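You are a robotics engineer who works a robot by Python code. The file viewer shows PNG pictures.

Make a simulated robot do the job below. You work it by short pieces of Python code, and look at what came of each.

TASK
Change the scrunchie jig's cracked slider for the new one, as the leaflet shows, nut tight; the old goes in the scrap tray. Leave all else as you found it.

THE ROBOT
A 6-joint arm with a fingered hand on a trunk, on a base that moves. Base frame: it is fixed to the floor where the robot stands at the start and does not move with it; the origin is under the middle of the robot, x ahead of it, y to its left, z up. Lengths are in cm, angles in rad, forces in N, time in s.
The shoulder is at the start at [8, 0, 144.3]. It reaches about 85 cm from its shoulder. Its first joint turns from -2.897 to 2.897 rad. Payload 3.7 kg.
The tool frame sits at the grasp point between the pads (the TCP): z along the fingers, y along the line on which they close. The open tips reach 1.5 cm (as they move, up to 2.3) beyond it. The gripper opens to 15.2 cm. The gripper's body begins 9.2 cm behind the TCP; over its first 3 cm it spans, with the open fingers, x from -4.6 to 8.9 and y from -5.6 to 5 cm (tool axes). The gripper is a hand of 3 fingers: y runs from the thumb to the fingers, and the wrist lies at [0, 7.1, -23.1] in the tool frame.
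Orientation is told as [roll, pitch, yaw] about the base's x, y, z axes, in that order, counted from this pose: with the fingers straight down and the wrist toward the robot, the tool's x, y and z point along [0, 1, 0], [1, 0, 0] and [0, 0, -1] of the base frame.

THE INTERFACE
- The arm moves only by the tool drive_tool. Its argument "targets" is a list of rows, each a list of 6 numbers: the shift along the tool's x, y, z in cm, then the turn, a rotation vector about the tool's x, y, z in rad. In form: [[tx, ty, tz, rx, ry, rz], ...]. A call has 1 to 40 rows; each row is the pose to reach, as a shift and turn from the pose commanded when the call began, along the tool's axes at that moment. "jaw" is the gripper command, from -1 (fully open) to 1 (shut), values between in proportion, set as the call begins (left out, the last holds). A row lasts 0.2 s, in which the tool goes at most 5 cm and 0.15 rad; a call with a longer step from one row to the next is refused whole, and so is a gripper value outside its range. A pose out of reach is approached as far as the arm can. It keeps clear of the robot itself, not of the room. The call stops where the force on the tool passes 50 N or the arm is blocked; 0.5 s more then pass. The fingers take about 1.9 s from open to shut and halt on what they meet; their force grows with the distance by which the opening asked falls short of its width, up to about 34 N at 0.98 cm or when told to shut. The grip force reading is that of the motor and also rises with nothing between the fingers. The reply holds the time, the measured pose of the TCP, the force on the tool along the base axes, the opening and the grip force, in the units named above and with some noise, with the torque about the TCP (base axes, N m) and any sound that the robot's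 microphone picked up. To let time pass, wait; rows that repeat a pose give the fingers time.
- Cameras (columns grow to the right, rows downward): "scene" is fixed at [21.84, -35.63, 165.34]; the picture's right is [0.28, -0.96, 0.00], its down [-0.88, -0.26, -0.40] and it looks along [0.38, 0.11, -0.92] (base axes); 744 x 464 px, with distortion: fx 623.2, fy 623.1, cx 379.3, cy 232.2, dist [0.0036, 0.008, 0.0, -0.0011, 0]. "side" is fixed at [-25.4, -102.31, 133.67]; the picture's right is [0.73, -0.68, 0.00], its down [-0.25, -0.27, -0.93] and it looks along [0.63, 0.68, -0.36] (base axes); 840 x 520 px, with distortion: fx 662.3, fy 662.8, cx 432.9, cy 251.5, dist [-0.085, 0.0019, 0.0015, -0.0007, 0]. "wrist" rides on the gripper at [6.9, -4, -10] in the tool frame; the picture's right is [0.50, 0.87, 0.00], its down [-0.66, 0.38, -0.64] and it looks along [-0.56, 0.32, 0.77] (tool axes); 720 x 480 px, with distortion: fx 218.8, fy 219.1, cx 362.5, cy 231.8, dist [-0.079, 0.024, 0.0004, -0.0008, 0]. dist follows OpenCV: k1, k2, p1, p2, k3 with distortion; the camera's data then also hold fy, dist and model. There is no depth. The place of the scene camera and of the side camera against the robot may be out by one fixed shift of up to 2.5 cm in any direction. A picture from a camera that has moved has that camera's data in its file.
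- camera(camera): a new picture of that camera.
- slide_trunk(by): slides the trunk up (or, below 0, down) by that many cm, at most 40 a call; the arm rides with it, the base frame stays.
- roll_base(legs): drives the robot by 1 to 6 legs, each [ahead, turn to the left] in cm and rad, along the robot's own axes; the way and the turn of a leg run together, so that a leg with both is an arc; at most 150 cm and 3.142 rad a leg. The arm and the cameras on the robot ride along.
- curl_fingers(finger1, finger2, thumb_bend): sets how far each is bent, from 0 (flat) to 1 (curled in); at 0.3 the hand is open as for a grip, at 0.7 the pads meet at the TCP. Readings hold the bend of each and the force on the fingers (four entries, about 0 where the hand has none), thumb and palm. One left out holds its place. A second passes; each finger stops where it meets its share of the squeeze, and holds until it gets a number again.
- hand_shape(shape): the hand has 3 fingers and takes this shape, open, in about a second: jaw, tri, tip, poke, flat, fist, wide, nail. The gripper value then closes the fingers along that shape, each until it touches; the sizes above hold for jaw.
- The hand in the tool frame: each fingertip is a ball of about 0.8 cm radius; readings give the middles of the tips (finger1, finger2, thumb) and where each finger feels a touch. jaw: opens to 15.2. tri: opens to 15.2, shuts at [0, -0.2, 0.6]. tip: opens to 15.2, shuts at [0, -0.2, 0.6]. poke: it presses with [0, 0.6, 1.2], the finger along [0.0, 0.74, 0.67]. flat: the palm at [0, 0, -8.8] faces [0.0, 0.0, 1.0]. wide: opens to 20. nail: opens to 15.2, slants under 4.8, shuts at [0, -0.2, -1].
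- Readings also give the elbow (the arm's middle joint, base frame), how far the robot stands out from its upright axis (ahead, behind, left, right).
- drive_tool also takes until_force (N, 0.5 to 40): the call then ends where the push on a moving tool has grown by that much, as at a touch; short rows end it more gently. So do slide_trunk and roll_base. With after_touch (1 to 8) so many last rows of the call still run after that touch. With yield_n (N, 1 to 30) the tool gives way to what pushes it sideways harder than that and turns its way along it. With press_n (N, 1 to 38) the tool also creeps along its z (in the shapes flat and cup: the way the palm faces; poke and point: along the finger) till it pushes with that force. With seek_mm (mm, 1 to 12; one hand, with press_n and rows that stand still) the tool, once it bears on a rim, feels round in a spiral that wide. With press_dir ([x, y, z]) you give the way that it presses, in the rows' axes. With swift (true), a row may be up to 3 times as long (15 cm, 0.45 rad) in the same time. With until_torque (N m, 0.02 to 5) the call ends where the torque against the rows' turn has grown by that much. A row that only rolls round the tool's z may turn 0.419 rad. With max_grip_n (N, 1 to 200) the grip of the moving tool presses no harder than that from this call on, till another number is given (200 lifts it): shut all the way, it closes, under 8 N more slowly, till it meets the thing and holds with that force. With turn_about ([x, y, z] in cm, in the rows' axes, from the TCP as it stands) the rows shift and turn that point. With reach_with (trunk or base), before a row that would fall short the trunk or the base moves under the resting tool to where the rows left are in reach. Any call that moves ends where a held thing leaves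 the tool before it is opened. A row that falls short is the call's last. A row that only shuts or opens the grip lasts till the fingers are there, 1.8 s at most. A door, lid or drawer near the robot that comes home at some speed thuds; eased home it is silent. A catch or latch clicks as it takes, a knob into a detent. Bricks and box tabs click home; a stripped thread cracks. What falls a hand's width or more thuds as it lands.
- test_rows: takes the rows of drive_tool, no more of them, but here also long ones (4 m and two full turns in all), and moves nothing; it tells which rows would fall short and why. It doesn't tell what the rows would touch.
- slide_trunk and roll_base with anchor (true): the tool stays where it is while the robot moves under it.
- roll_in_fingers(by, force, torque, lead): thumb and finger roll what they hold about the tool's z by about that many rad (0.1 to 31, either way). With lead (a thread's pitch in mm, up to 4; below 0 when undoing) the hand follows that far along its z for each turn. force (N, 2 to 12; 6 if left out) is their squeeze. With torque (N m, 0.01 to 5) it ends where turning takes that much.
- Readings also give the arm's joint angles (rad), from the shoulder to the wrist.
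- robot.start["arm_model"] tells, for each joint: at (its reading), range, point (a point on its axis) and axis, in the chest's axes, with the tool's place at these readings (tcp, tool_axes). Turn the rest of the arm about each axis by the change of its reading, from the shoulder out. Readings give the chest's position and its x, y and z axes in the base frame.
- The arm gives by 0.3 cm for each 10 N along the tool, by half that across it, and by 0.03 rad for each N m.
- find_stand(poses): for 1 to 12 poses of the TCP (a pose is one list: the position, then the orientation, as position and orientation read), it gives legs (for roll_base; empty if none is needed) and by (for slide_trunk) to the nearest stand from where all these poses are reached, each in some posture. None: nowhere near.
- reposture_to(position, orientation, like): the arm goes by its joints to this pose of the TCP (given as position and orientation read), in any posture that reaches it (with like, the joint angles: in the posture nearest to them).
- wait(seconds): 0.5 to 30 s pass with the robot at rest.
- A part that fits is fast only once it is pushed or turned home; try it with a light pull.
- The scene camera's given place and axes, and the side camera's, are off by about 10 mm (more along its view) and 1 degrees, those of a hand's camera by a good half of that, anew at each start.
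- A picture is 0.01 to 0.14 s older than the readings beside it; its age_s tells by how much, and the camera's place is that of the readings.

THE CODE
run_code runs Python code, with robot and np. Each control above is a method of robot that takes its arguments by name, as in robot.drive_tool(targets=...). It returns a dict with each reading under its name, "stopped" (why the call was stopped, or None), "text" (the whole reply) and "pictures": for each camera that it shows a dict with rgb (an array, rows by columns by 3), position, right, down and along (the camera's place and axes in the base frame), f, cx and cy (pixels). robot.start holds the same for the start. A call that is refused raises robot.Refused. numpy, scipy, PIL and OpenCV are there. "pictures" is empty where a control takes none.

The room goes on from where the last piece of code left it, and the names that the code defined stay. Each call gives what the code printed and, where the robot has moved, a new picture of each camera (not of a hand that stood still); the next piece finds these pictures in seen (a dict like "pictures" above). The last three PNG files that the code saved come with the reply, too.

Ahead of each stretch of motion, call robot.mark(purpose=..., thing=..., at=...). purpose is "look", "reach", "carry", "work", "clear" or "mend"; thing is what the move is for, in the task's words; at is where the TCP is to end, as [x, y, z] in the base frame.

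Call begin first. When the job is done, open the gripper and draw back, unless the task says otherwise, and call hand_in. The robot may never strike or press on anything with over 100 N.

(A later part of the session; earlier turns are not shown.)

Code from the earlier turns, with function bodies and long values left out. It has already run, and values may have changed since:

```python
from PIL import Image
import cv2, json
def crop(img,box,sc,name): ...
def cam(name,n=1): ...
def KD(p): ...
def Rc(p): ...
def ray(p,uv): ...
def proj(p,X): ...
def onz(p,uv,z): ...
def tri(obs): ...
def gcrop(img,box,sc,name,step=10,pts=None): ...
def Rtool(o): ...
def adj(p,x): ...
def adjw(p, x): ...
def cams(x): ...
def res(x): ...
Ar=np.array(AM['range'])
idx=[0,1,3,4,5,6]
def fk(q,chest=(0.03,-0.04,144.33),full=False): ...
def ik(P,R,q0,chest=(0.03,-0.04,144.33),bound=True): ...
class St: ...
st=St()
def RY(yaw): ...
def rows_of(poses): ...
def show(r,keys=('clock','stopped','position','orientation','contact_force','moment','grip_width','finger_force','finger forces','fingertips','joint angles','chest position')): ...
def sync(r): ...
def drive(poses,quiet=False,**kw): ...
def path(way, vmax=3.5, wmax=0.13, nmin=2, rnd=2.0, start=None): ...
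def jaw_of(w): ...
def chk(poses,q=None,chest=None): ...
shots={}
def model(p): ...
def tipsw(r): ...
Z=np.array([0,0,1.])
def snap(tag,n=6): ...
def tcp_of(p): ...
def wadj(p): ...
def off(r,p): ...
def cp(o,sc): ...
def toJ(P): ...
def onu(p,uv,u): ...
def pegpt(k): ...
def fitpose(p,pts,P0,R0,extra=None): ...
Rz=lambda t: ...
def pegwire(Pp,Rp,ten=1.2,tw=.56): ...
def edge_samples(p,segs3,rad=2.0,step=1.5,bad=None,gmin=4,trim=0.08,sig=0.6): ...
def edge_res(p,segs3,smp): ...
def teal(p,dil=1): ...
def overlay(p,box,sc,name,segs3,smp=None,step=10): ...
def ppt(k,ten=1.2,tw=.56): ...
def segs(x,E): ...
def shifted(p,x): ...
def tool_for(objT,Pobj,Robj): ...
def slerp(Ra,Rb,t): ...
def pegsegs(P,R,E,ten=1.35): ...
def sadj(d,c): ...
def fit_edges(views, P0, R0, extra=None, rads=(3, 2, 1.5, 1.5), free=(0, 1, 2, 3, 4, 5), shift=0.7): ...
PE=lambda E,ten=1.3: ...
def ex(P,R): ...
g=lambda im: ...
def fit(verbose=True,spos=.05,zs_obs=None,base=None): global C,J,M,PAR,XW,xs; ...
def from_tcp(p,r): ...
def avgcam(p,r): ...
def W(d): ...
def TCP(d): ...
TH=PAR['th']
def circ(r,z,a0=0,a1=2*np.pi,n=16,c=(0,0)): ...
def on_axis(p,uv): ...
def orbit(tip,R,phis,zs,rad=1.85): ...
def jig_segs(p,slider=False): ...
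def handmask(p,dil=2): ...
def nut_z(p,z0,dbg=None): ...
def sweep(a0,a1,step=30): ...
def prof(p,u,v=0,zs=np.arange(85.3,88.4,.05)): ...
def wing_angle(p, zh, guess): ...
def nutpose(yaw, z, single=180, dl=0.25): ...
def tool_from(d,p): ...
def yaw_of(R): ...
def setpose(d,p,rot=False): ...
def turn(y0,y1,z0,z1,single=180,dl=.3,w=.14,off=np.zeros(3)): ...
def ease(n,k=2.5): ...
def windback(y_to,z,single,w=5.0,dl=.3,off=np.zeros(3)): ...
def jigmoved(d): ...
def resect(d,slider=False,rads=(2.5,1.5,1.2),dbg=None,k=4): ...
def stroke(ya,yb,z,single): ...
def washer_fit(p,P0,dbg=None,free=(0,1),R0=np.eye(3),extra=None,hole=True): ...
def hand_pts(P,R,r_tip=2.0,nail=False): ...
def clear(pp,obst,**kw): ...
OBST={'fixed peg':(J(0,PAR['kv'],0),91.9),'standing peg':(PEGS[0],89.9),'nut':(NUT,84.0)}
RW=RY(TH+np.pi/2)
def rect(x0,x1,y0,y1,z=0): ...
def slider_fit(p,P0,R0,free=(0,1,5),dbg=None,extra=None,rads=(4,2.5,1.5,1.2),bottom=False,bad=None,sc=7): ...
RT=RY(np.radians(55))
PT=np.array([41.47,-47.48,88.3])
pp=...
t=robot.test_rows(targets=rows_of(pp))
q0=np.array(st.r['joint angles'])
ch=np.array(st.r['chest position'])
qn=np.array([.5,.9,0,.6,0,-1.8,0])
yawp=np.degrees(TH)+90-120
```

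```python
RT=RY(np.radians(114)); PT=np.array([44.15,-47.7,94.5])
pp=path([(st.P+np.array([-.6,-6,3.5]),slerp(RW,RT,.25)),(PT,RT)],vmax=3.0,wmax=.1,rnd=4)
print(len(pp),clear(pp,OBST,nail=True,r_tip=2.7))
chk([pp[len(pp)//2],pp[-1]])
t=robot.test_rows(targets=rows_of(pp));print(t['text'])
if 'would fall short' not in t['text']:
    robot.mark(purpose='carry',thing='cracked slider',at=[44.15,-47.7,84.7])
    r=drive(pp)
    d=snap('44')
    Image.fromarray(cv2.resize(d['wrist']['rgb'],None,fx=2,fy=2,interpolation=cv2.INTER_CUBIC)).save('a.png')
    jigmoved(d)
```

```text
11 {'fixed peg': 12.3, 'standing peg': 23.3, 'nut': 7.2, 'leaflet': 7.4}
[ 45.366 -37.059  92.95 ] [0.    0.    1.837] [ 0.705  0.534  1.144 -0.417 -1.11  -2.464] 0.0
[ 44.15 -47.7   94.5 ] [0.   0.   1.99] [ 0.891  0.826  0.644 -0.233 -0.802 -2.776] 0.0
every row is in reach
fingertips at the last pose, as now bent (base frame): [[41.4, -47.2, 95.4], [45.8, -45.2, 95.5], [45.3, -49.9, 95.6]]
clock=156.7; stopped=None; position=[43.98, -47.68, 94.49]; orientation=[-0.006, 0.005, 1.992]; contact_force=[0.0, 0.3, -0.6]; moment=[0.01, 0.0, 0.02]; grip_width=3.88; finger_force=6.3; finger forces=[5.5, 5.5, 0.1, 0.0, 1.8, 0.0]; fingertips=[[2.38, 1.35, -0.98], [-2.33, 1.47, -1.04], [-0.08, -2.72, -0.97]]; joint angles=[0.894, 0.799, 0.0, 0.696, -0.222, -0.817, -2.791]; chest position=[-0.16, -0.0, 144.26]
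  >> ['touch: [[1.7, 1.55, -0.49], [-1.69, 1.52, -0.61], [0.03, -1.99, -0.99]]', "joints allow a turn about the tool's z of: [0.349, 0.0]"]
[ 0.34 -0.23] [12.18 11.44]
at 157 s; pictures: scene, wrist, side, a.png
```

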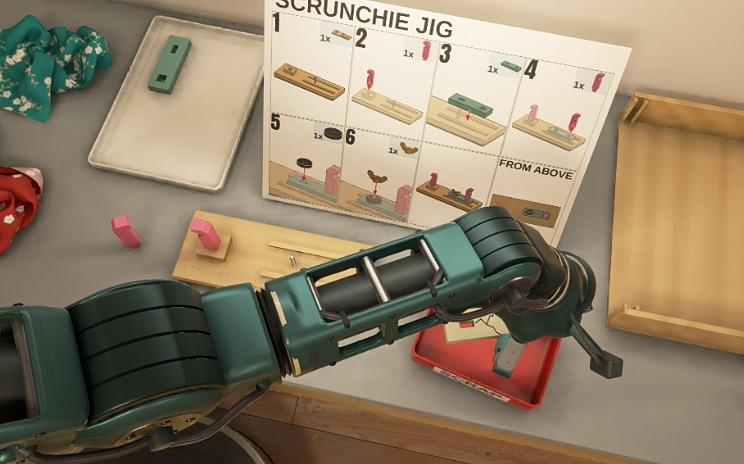

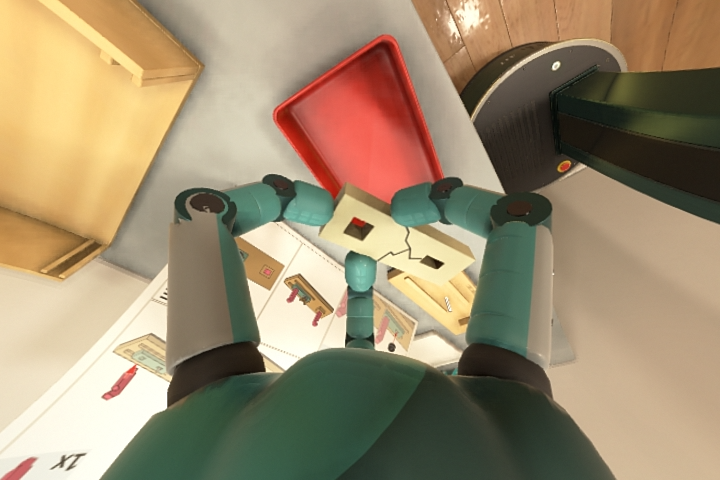

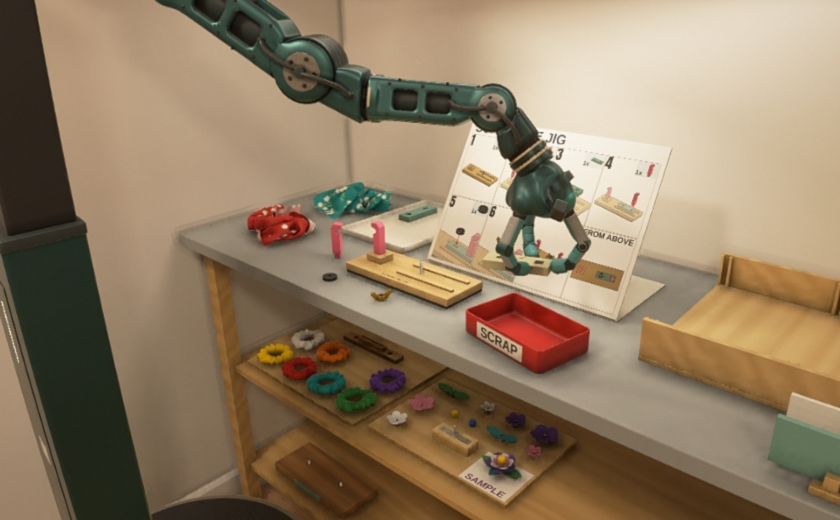

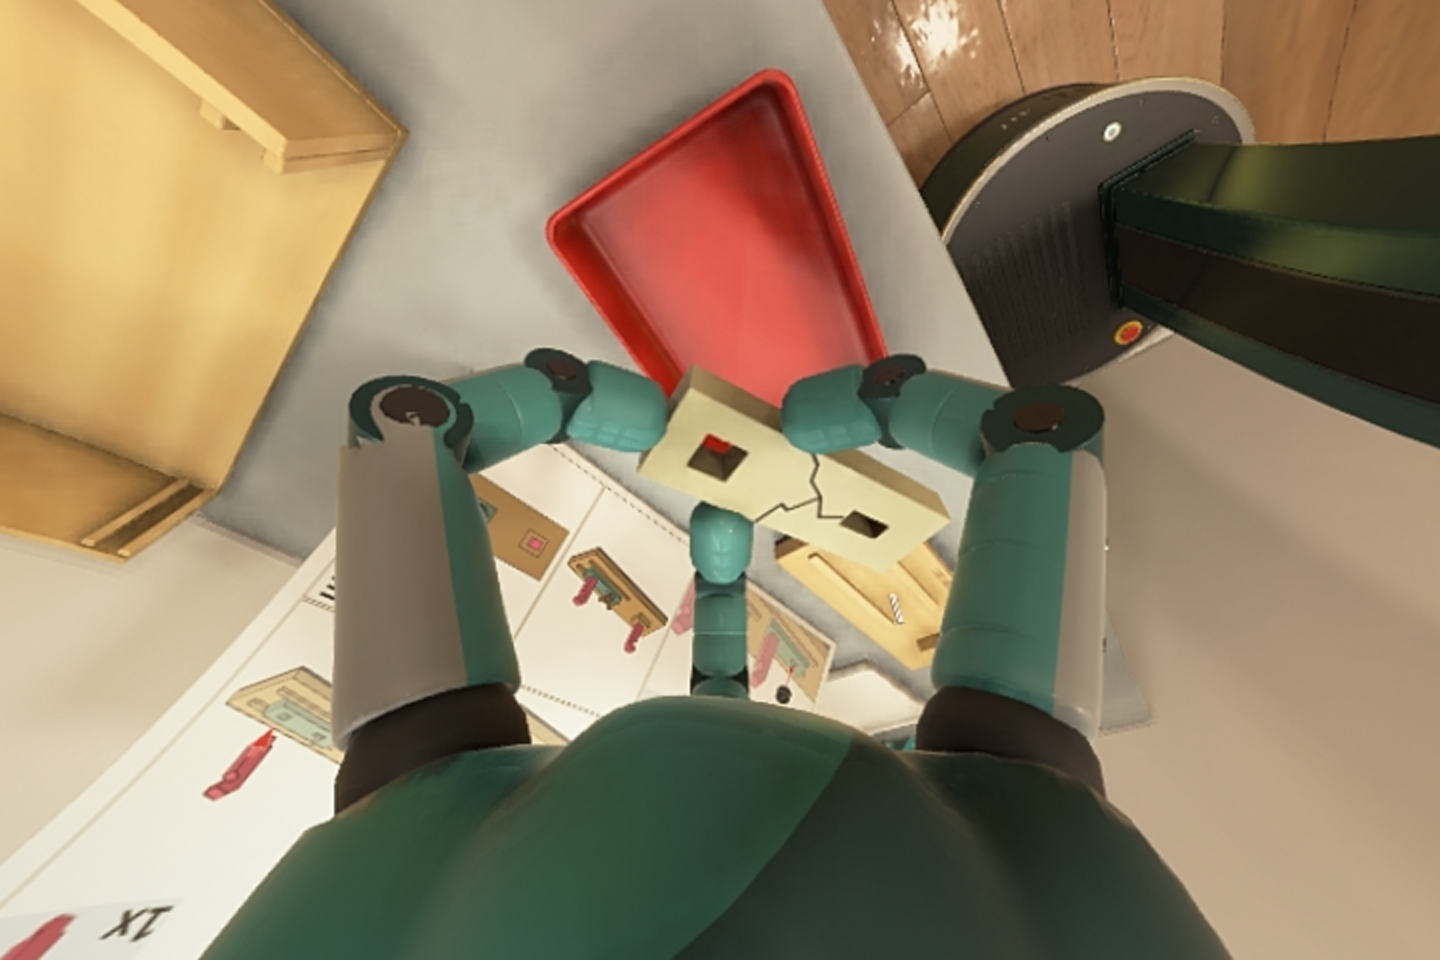

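```python
p=W(d);ps=sadj(d,'side');pc=sadj(shots['43'],'scene')
f=cp((0,0),2)
for uv in ((560,225),(772,82),(650,385),(876,350),(549,225),(640,388),(886,350),(775,70)):
    print(uv,onz(p,f(*uv),86.0))
gcrop(ps['rgb'],(455,280,600,380),9,'a.png',10,pts=proj(ps,[(38.4,-38.0,86),(49.1,-38.9,86),(47.4,-55.3,86),(36.8,-54.2,86)]))
gcrop(p['rgb'],(260,20,470,260),4,'b.png',20,pts=proj(p,[(38.4,-38.0,86),(49.1,-38.9,86),(47.4,-55.3,86),(36.8,-54.2,86)]))
Pn,Rn=TCP(d);print(Pn)
```

```text
(560, 225) [ 46.872 -55.141  86.   ]
(772, 82) [ 37.587 -54.064  86.   ]
(650, 385) [ 48.734 -47.489  86.   ]
(876, 350) [ 38.707 -42.829  86.   ]
(549, 225) [ 47.232 -55.406  86.   ]
(640, 388) [ 49.258 -47.65   86.   ]
(886, 350) [ 38.309 -42.56   86.   ]
(775, 70) [ 37.336 -54.278  86.   ]
[ 44.026 -47.682  94.435]
at 157 s; pictures: a.png, b.png
```

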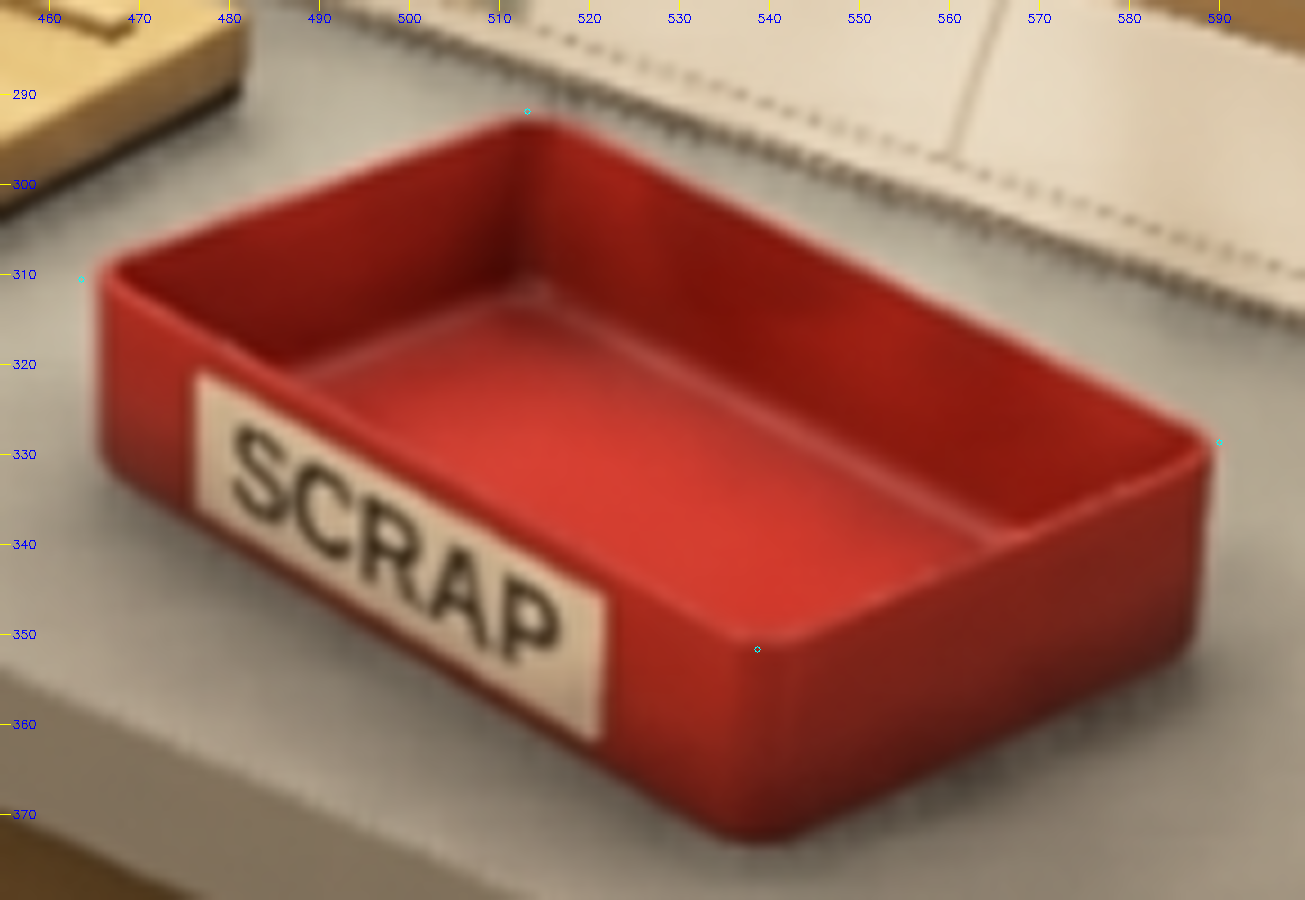

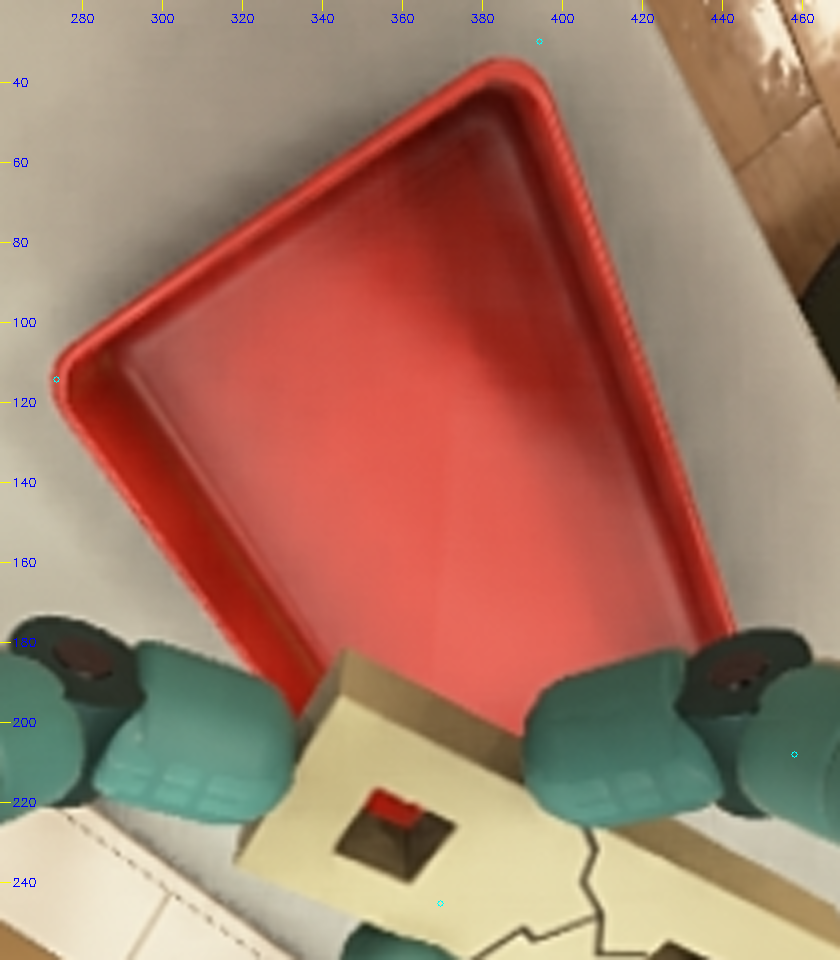

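```python
r=robot.slide_trunk(by=-8.0);show(r);sync(r)
st.R=RT
P1=np.array([44.45,-47.7,84.8]);P0=st.P.copy()
pp=[(np.r_[P1[:2]*a+P0[:2]*(1-a),P0[2]+(P1[2]-P0[2])*b],RT) for a,b in((.7,.15),(1,.45),(1,.75),(1,1))]
print(robot.test_rows(targets=rows_of(pp))['text'])
r=drive(pp,until_force=2)
d=snap('45')
gcrop(d['side']['rgb'],(455,230,620,380),7,'a.png',10)
Image.fromarray(cv2.resize(d['wrist']['rgb'],None,fx=2,fy=2,interpolation=cv2.INTER_CUBIC)).save('b.png')
```

```text
clock=158.2; stopped=None; position=[44.12, -47.76, 86.47]; orientation=[-0.005, 0.006, 1.993]; contact_force=[0.4, 0.3, -0.7]; moment=[-0.02, -0.02, -0.03]; grip_width=3.88; finger_force=6.0; finger forces=[5.6, 5.5, 0.0, 0.0, 1.7, 0.0]; fingertips=[[2.38, 1.35, -0.98], [-2.33, 1.47, -1.04], [-0.08, -2.72, -0.97]]; joint angles=[0.894, 0.799, 0.0, 0.693, -0.223, -0.815, -2.789]; chest position=[-0.13, -0.11, 136.36]
  >> ['touch: [[1.7, 1.56, -0.55], [-1.69, 1.5, -0.64], [0.06, -2.01, -0.94]]']
every row is in reach
fingertips at the last pose, as now bent (base frame): [[41.6, -47.3, 85.8], [46.0, -45.3, 85.8], [45.5, -50.0, 85.8]]
clock=159.5; stopped=None; position=[44.29, -47.64, 84.79]; orientation=[-0.003, 0.008, 1.993]; contact_force=[-0.3, 0.3, -0.5]; moment=[0.0, -0.01, 0.05]; grip_width=3.9; finger_force=5.8; finger forces=[5.3, 5.3, 0.0, 0.1, 1.7, 0.0]; fingertips=[[2.38, 1.35, -0.98], [-2.33, 1.47, -1.04], [-0.08, -2.72, -0.97]]; joint angles=[0.888, 0.838, 0.0, 0.55, -0.255, -0.712, -2.744]; chest position=[-0.12, -0.11, 136.36]
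  >> ['touch: [[1.75, 1.52, -0.44], [-1.56, 1.55, -0.58], [0.02, -1.96, -0.98]]', "joints allow a turn about the tool's z of: [0.175, 0.0]"]
at 160 s; pictures: scene, wrist, side, a.png, b.png
```

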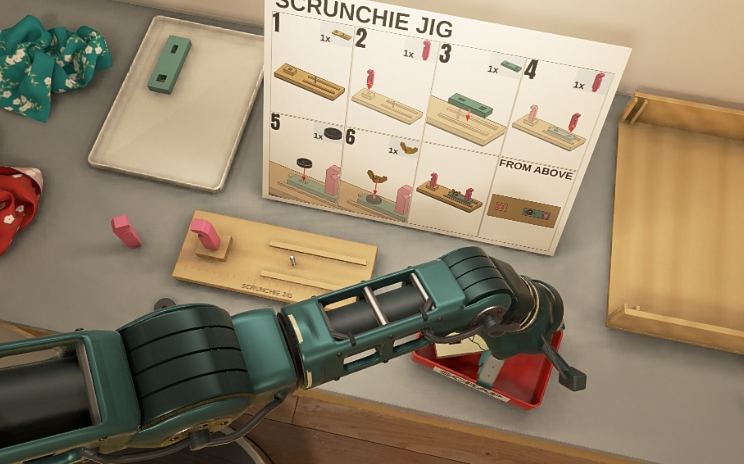

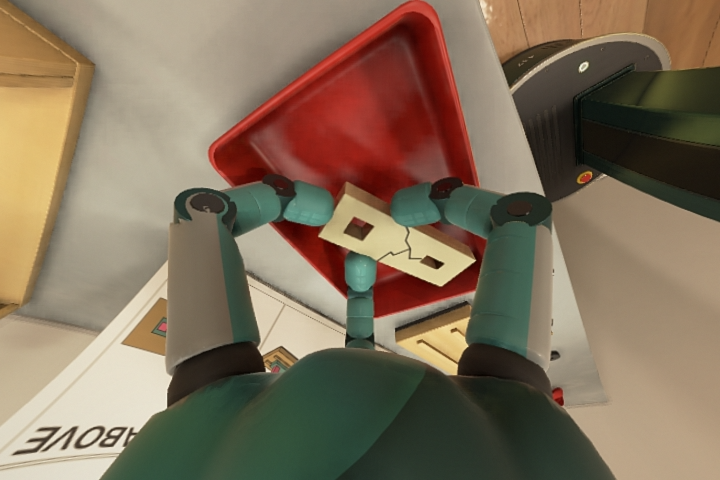

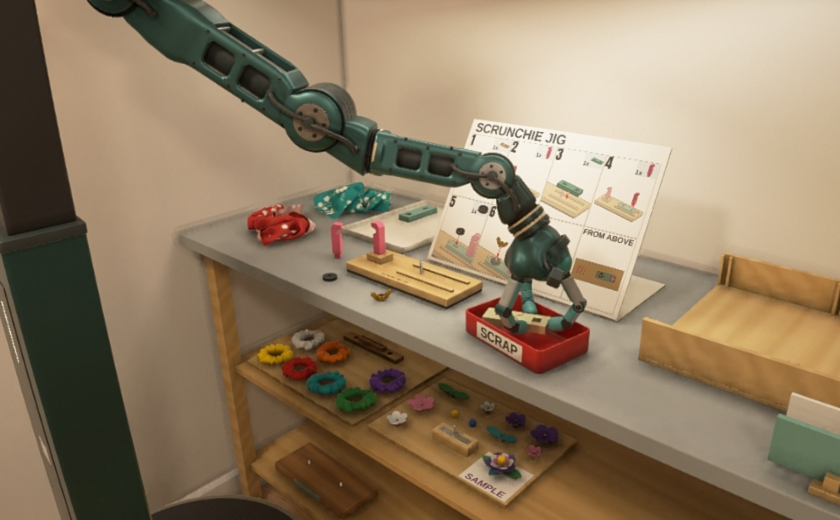

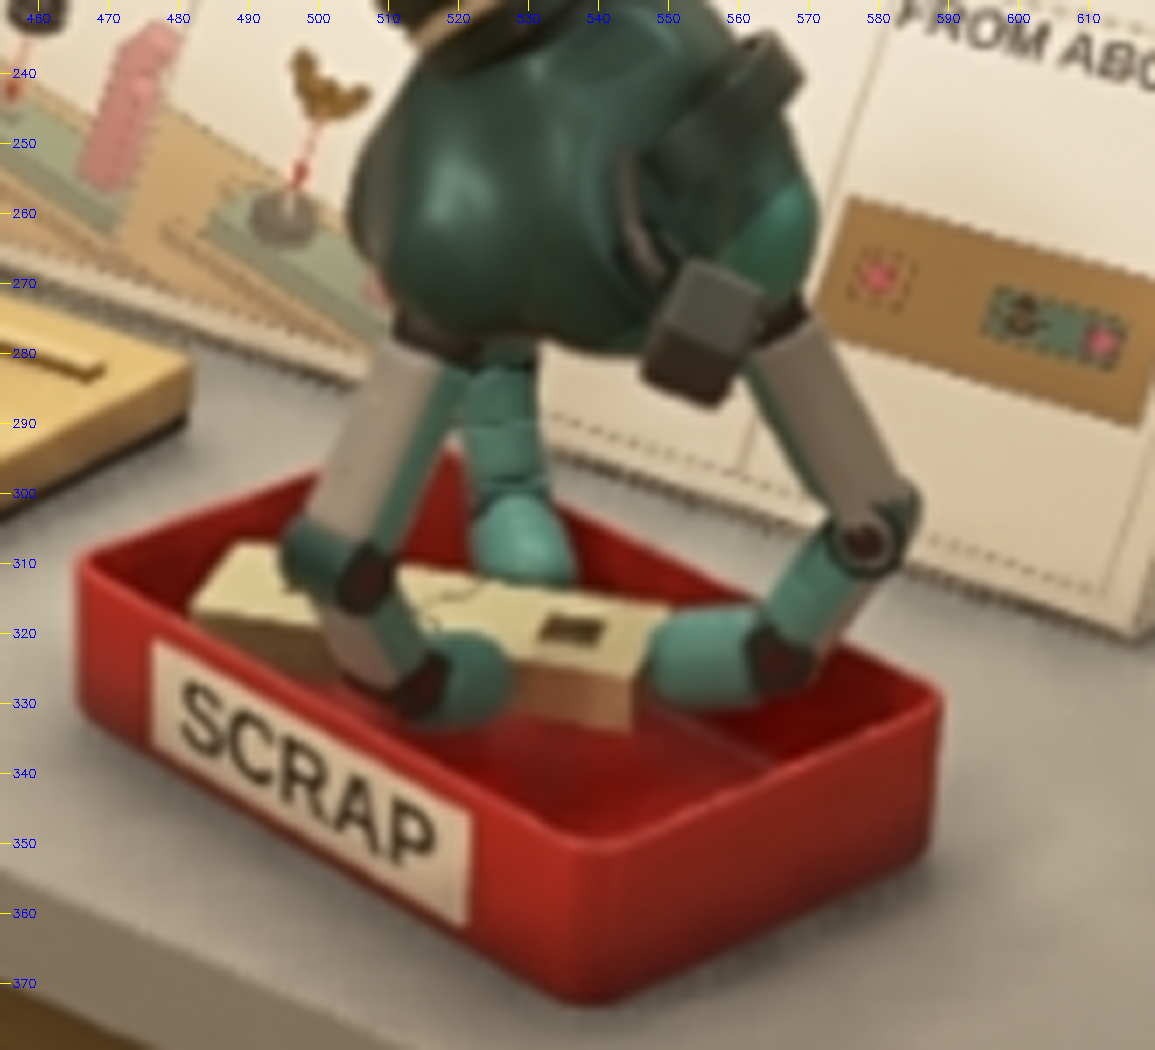

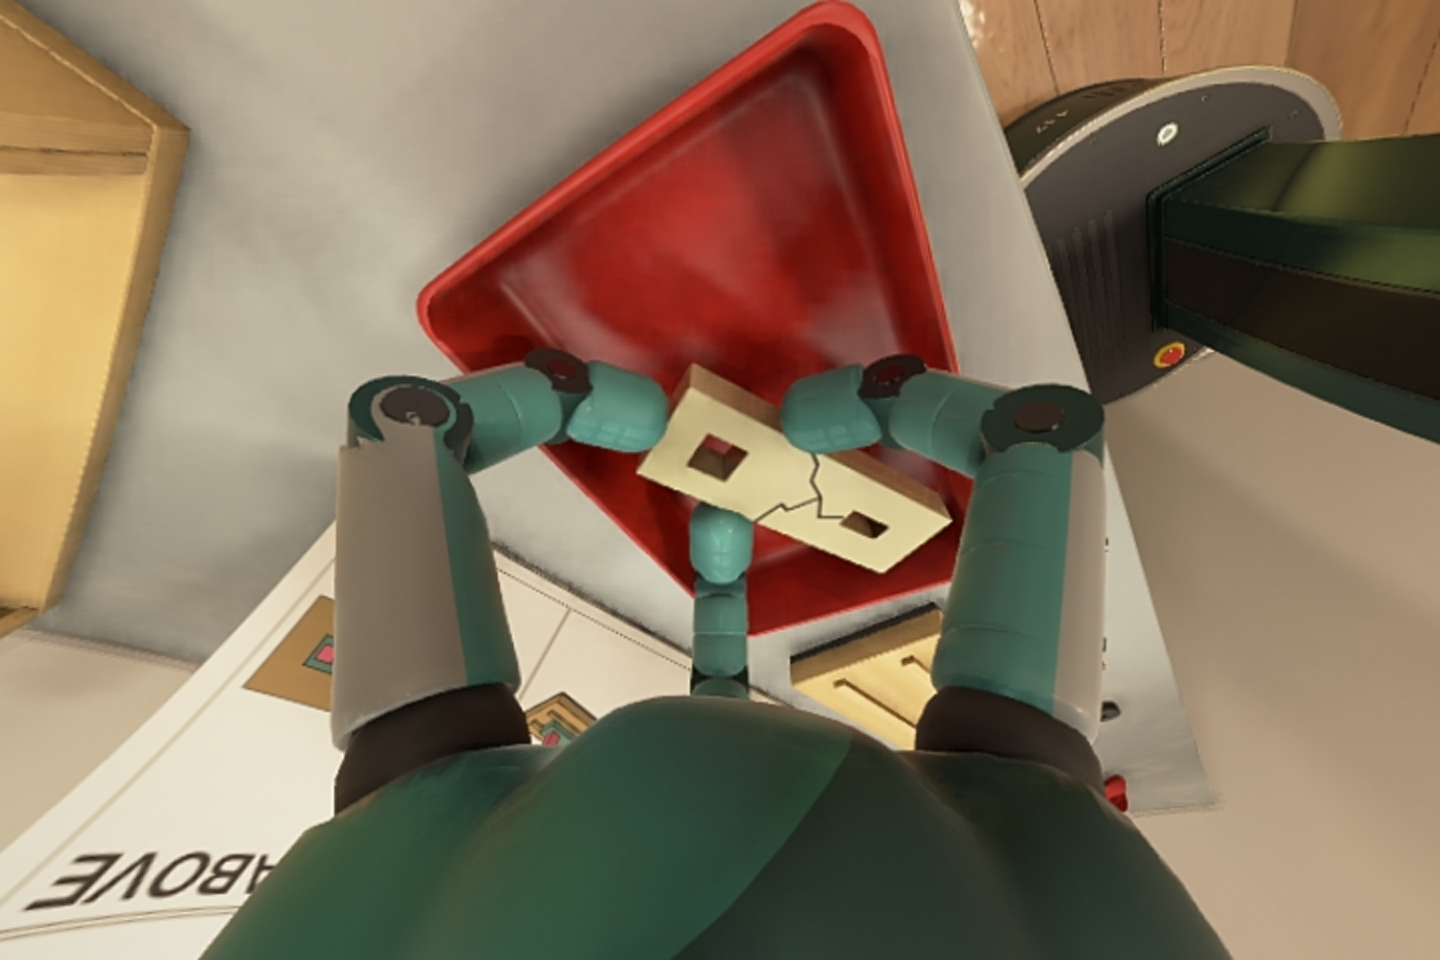

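```python
RN=RY(0.081+np.radians(120)); PN=np.array([71.7,10.55,0])-2.9*np.array([np.cos(.081),np.sin(.081),0])
P0=st.P.copy()
way=[(P0+[0,0,7],RT),(np.array([45.5,-20,100]),RY(np.radians(112))),(np.array([53,3,103]),RY(np.radians(118))),(PN+[0,0,103],RN)]
pp=path(way,vmax=4.4,wmax=.1,rnd=6)
print(len(pp),clear(pp,OBST,nail=True,r_tip=3.2))
chk(pp[::4]+[pp[-1]])
t=robot.test_rows(targets=rows_of(pp));print(t['text'])
robot.mark(purpose='clear',thing='cracked slider',at=[float(x) for x in P0+[0,0,7]])
r=drive([(P0,RT)],jaw=jaw_of(4.8))
d=snap('46',2)
gcrop(d['side']['rgb'],(455,230,620,380),7,'a.png',10)
```

```text
20 {'fixed peg': 9.4, 'standing peg': 13.1, 'nut': 15.2, 'leaflet': 10.4}
[ 44.45  -47.7    86.234] [0.   0.   1.99] [ 0.885  0.836  0.608 -0.244 -0.779 -2.76 ] 0.0
[ 44.823 -37.87   94.71 ] [0.    0.    1.977] [ 0.742  0.566  1.459 -0.272 -1.379 -2.757] 0.0
[ 45.694 -21.313  99.471] [0.    0.    1.956] [ 0.395  0.418  1.935 -0.486 -1.791 -2.599] 0.0
[ 50.399  -4.977 101.959] [0.    0.    2.023] [-0.037  0.494  1.911 -0.694 -1.975 -2.409] 0.0
[ 60.988   6.696 103.   ] [0.    0.    2.118] [-0.254  0.803  1.325 -0.688 -1.821 -2.147] 0.0
[ 68.81   10.315 103.   ] [0.    0.    2.175] [-0.278  1.168  0.53  -0.659 -1.463 -1.905] 0.0
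every row is in reach
fingertips at the last pose, as now bent (base frame): [[65.6, 10.4, 104.0], [69.5, 13.1, 104.0], [69.9, 8.4, 104.0]]
clock=160.7; stopped=None; position=[44.27, -47.62, 84.78]; orientation=[-0.005, 0.006, 1.993]; contact_force=[0.4, -0.2, 0.4]; moment=[-0.01, 0.03, -0.01]; grip_width=4.82; finger_force=0.0; finger forces=[0.1, 0.0, 0.0, 0.1, 0.0, 0.0]; fingertips=[[2.77, 1.62, -0.97], [-2.81, 1.59, -1.04], [-0.03, -3.15, -0.99]]; joint angles=[0.888, 0.836, 0.0, 0.55, -0.253, -0.714, -2.745]; chest position=[-0.12, -0.11, 136.36]
  >> ['mean force: [-0.1, -0.01, -0.38]', "joints allow a turn about the tool's z of: [0.175, 0.0]"]
at 161 s; pictures: scene, wrist, side, a.png
```

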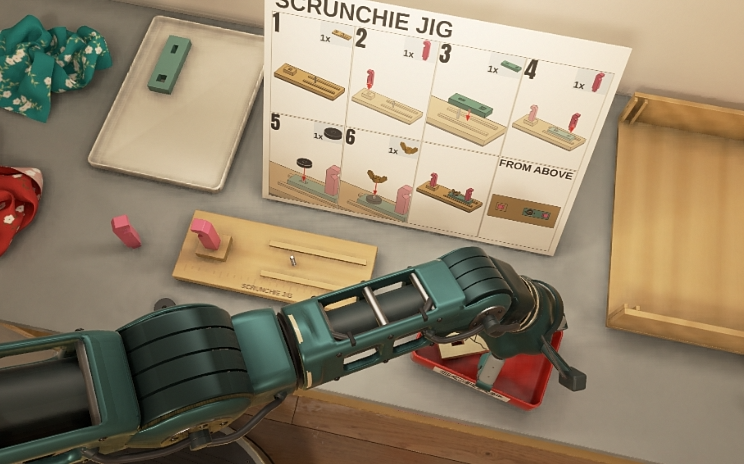

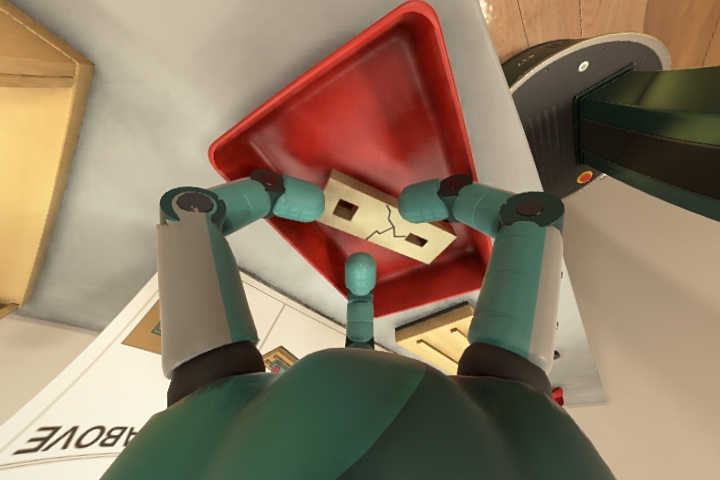

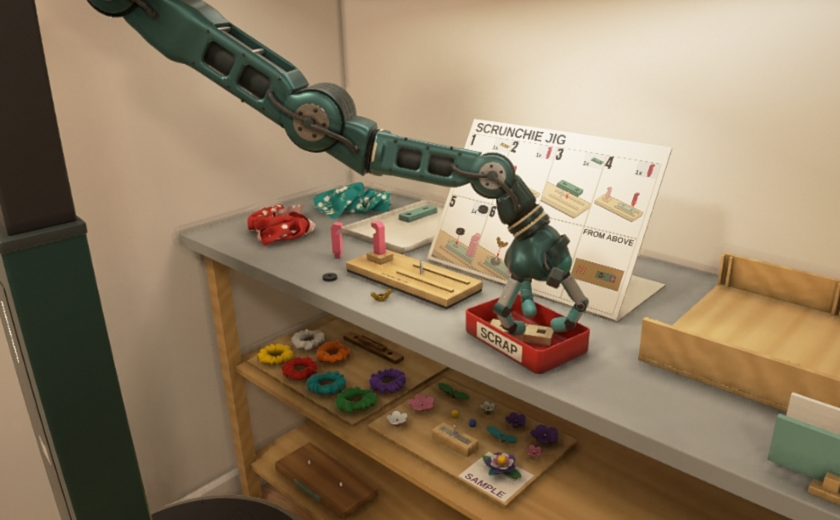

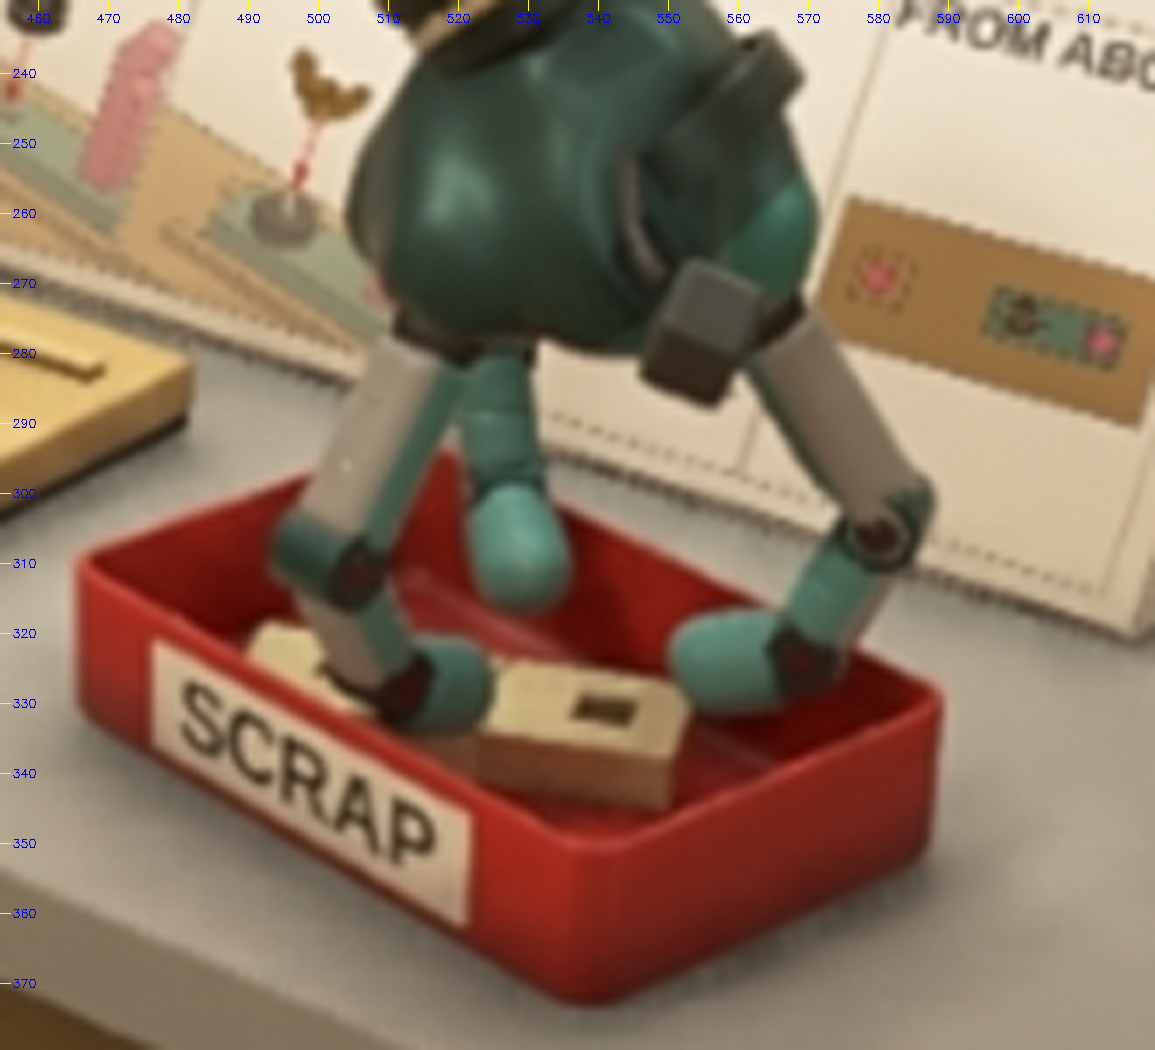

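```python
way=[(P0+[0,0,6.5],RT),(np.array([47,-20,97]),RY(np.radians(114))),(np.array([55,3,100.5]),RY(np.radians(121))),(PN+[0,0,103],RN)]
pp=path(way,vmax=4.4,wmax=.1,rnd=5)
print(len(pp),clear(pp,OBST,nail=True,r_tip=3.2))
chk(pp[:4]+pp[4::4]+[pp[-1]])
t=robot.test_rows(targets=rows_of(pp));print(t['text'])
if 'would fall short' not in t['text']:
    robot.mark(purpose='reach',thing='new slider',at=[float(PN[0]),float(PN[1]),82.8])
    r=drive(pp)
    r=robot.slide_trunk(by=-14.0);show(r);sync(r);st.R=RN
    d=snap('47')
    Image.fromarray(cv2.resize(d['wrist']['rgb'],None,fx=2,fy=2,interpolation=cv2.INTER_CUBIC)).save('a.png')
```

```text
20 {'fixed peg': 6.6, 'standing peg': 11.3, 'nut': 13.2, 'leaflet': 8.3}
[ 44.45  -47.7    86.178] [0.   0.   1.99] [ 0.885  0.837  0.603 -0.244 -0.775 -2.758] 0.0
[ 44.468 -47.504  88.777] [0.   0.   1.99] [ 0.882  0.796  0.789 -0.217 -0.916 -2.799] 0.0
[ 44.657 -45.453  91.256] [0.   0.   1.99] [ 0.854  0.724  1.026 -0.215 -1.083 -2.809] 0.0
[ 44.987 -41.871  92.499] [0.   0.   1.99] [ 0.801  0.639  1.236 -0.237 -1.217 -2.785] 0.0
[ 45.362 -37.789  93.339] [0.   0.   1.99] [ 0.734  0.563  1.411 -0.272 -1.328 -2.747] 0.0
[ 47.009 -21.485  96.664] [0.   0.   1.99] [ 0.391  0.399  1.839 -0.462 -1.68  -2.565] 0.0
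[51.964 -5.728 99.172] [0.    0.    2.065] [-0.014  0.475  1.815 -0.636 -1.856 -2.373] 0.0
[ 61.489   6.438 101.675] [0.    0.    2.142] [-0.246  0.794  1.29  -0.67  -1.769 -2.141] 0.0
[ 68.81   10.315 103.   ] [0.    0.    2.175] [-0.278  1.168  0.53  -0.659 -1.463 -1.905] 0.0
every row is in reach
fingertips at the last pose, as now bent (base frame): [[65.1, 10.3, 104.0], [69.7, 13.5, 104.0], [70.2, 8.0, 104.0]]
clock=165.1; stopped=None; position=[68.15, 10.76, 103.16]; orientation=[-0.001, 0.004, 2.177]; contact_force=[-0.1, -0.4, -0.2]; moment=[-0.01, -0.02, -0.01]; grip_width=4.83; finger_force=0.1; finger forces=[0.0, 0.1, 0.0, 0.0, 0.0, 0.1]; fingertips=[[2.77, 1.62, -0.97], [-2.81, 1.59, -1.04], [-0.03, -3.15, -0.99]]; joint angles=[-0.286, 1.112, 0.0, 0.661, -0.661, -1.525, -1.943]; chest position=[-0.11, -0.09, 136.36]
  >> ["joints allow a turn about the tool's z of: [0.175, -0.873]"]
clock=167.3; stopped=None; position=[68.08, 10.69, 89.14]; orientation=[-0.006, 0.004, 2.178]; contact_force=[0.7, -1.1, -0.2]; moment=[0.0, 0.0, 0.0]; grip_width=4.83; finger_force=0.1; finger forces=[0.0, 0.0, 0.0, 0.1, 0.0, 0.0]; fingertips=[[2.77, 1.62, -0.97], [-2.81, 1.59, -1.04], [-0.03, -3.15, -0.99]]; joint angles=[-0.288, 1.107, 0.0, 0.677, -0.661, -1.529, -1.946]; chest position=[0.01, 0.08, 122.32]
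at 167 s; pictures: scene, wrist, side, a.png
```

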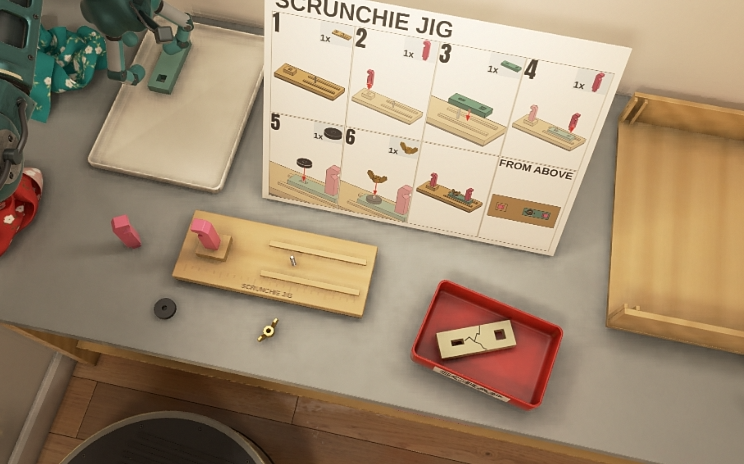

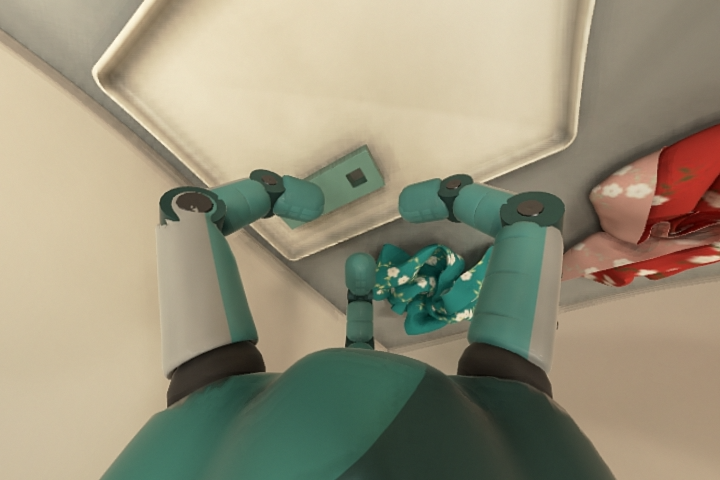

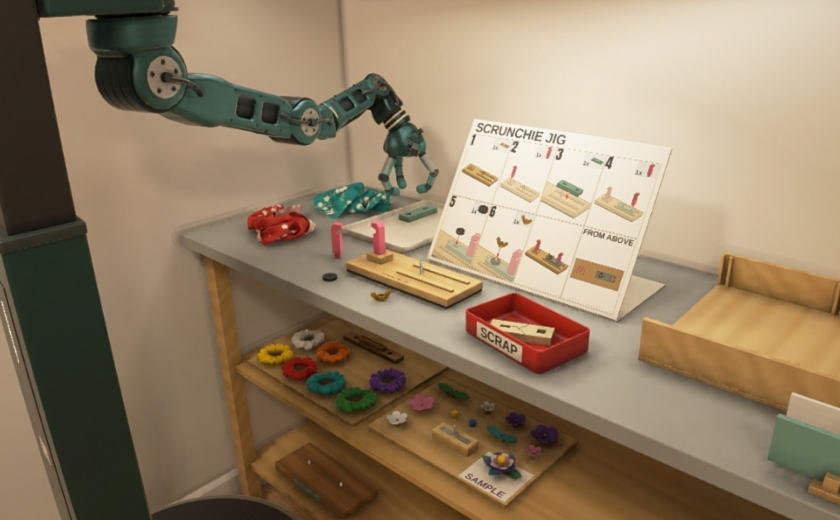

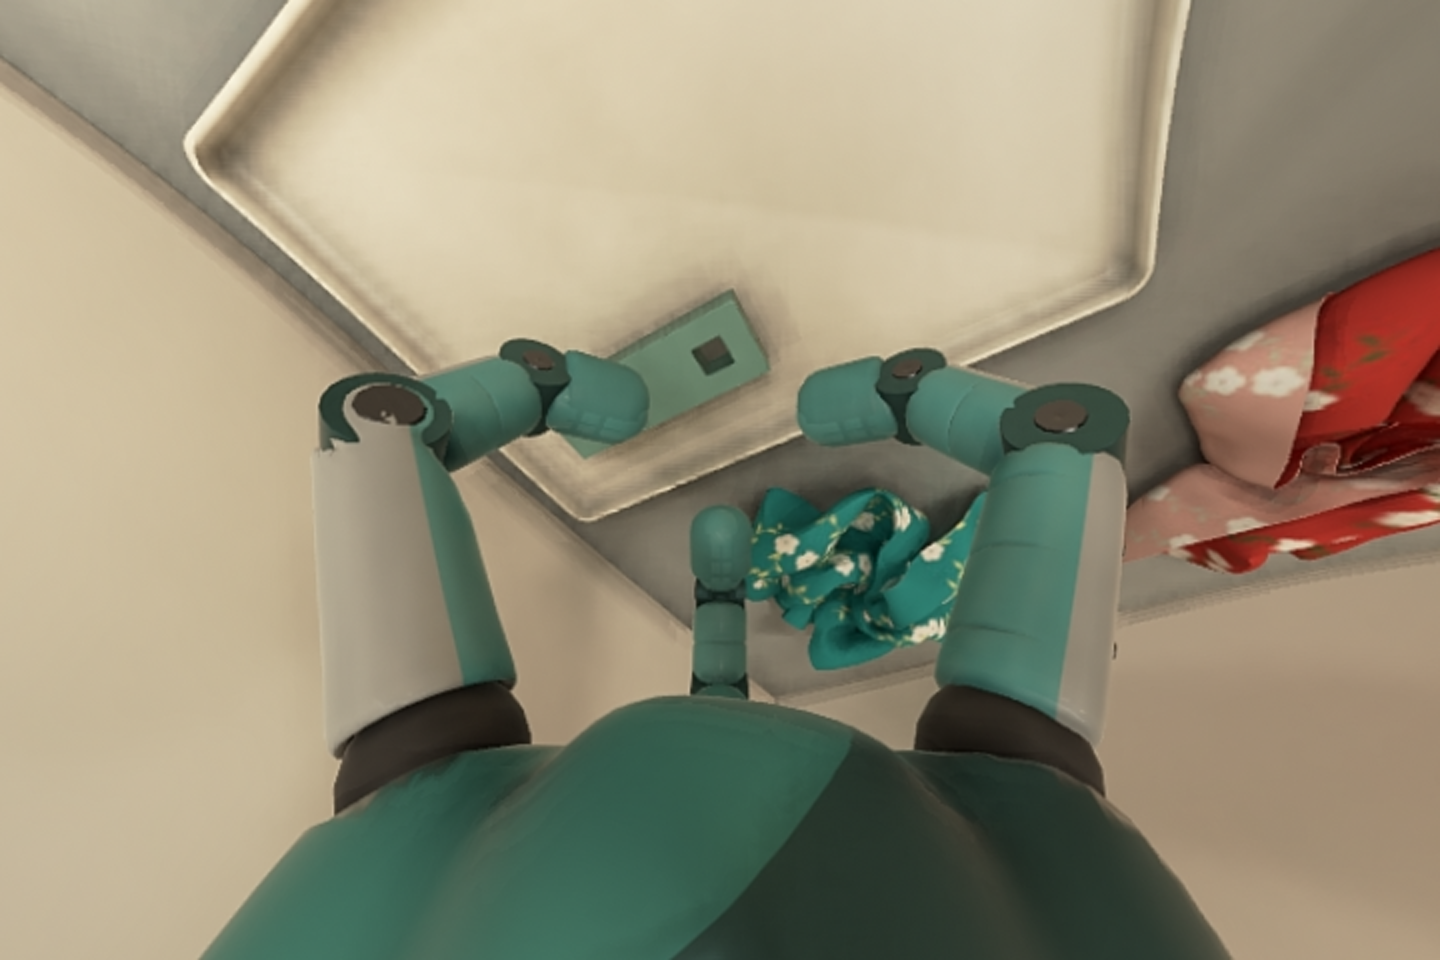

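```python
p=W(d);HM48=teal(W(shots['46']))
RS=Rz(0.081-np.pi/2)
Pn,Rn=slider_fit(p,np.array([71.7,10.55,83.7]),RS,free=(0,1,2,5),dbg='a.png',bad=HM48,rads=(5,3,2,1.2),sc=8,bottom=True)
print(Pn,np.arctan2(Rn[1,1],Rn[0,1]))
gcrop(p['rgb'],(260,120,600,280),4.5,'b.png',20)
gcrop(shots['46']['scene']['rgb'],(80,5,270,200),6,'c.png',10)
```

```text
n [234] med 0.45 sd [0.007 0.013 0.03  0.002] shift []
[71.689 10.736 83.609] 0.07713076852931854
at 167 s; pictures: a.png, b.png, c.png
```

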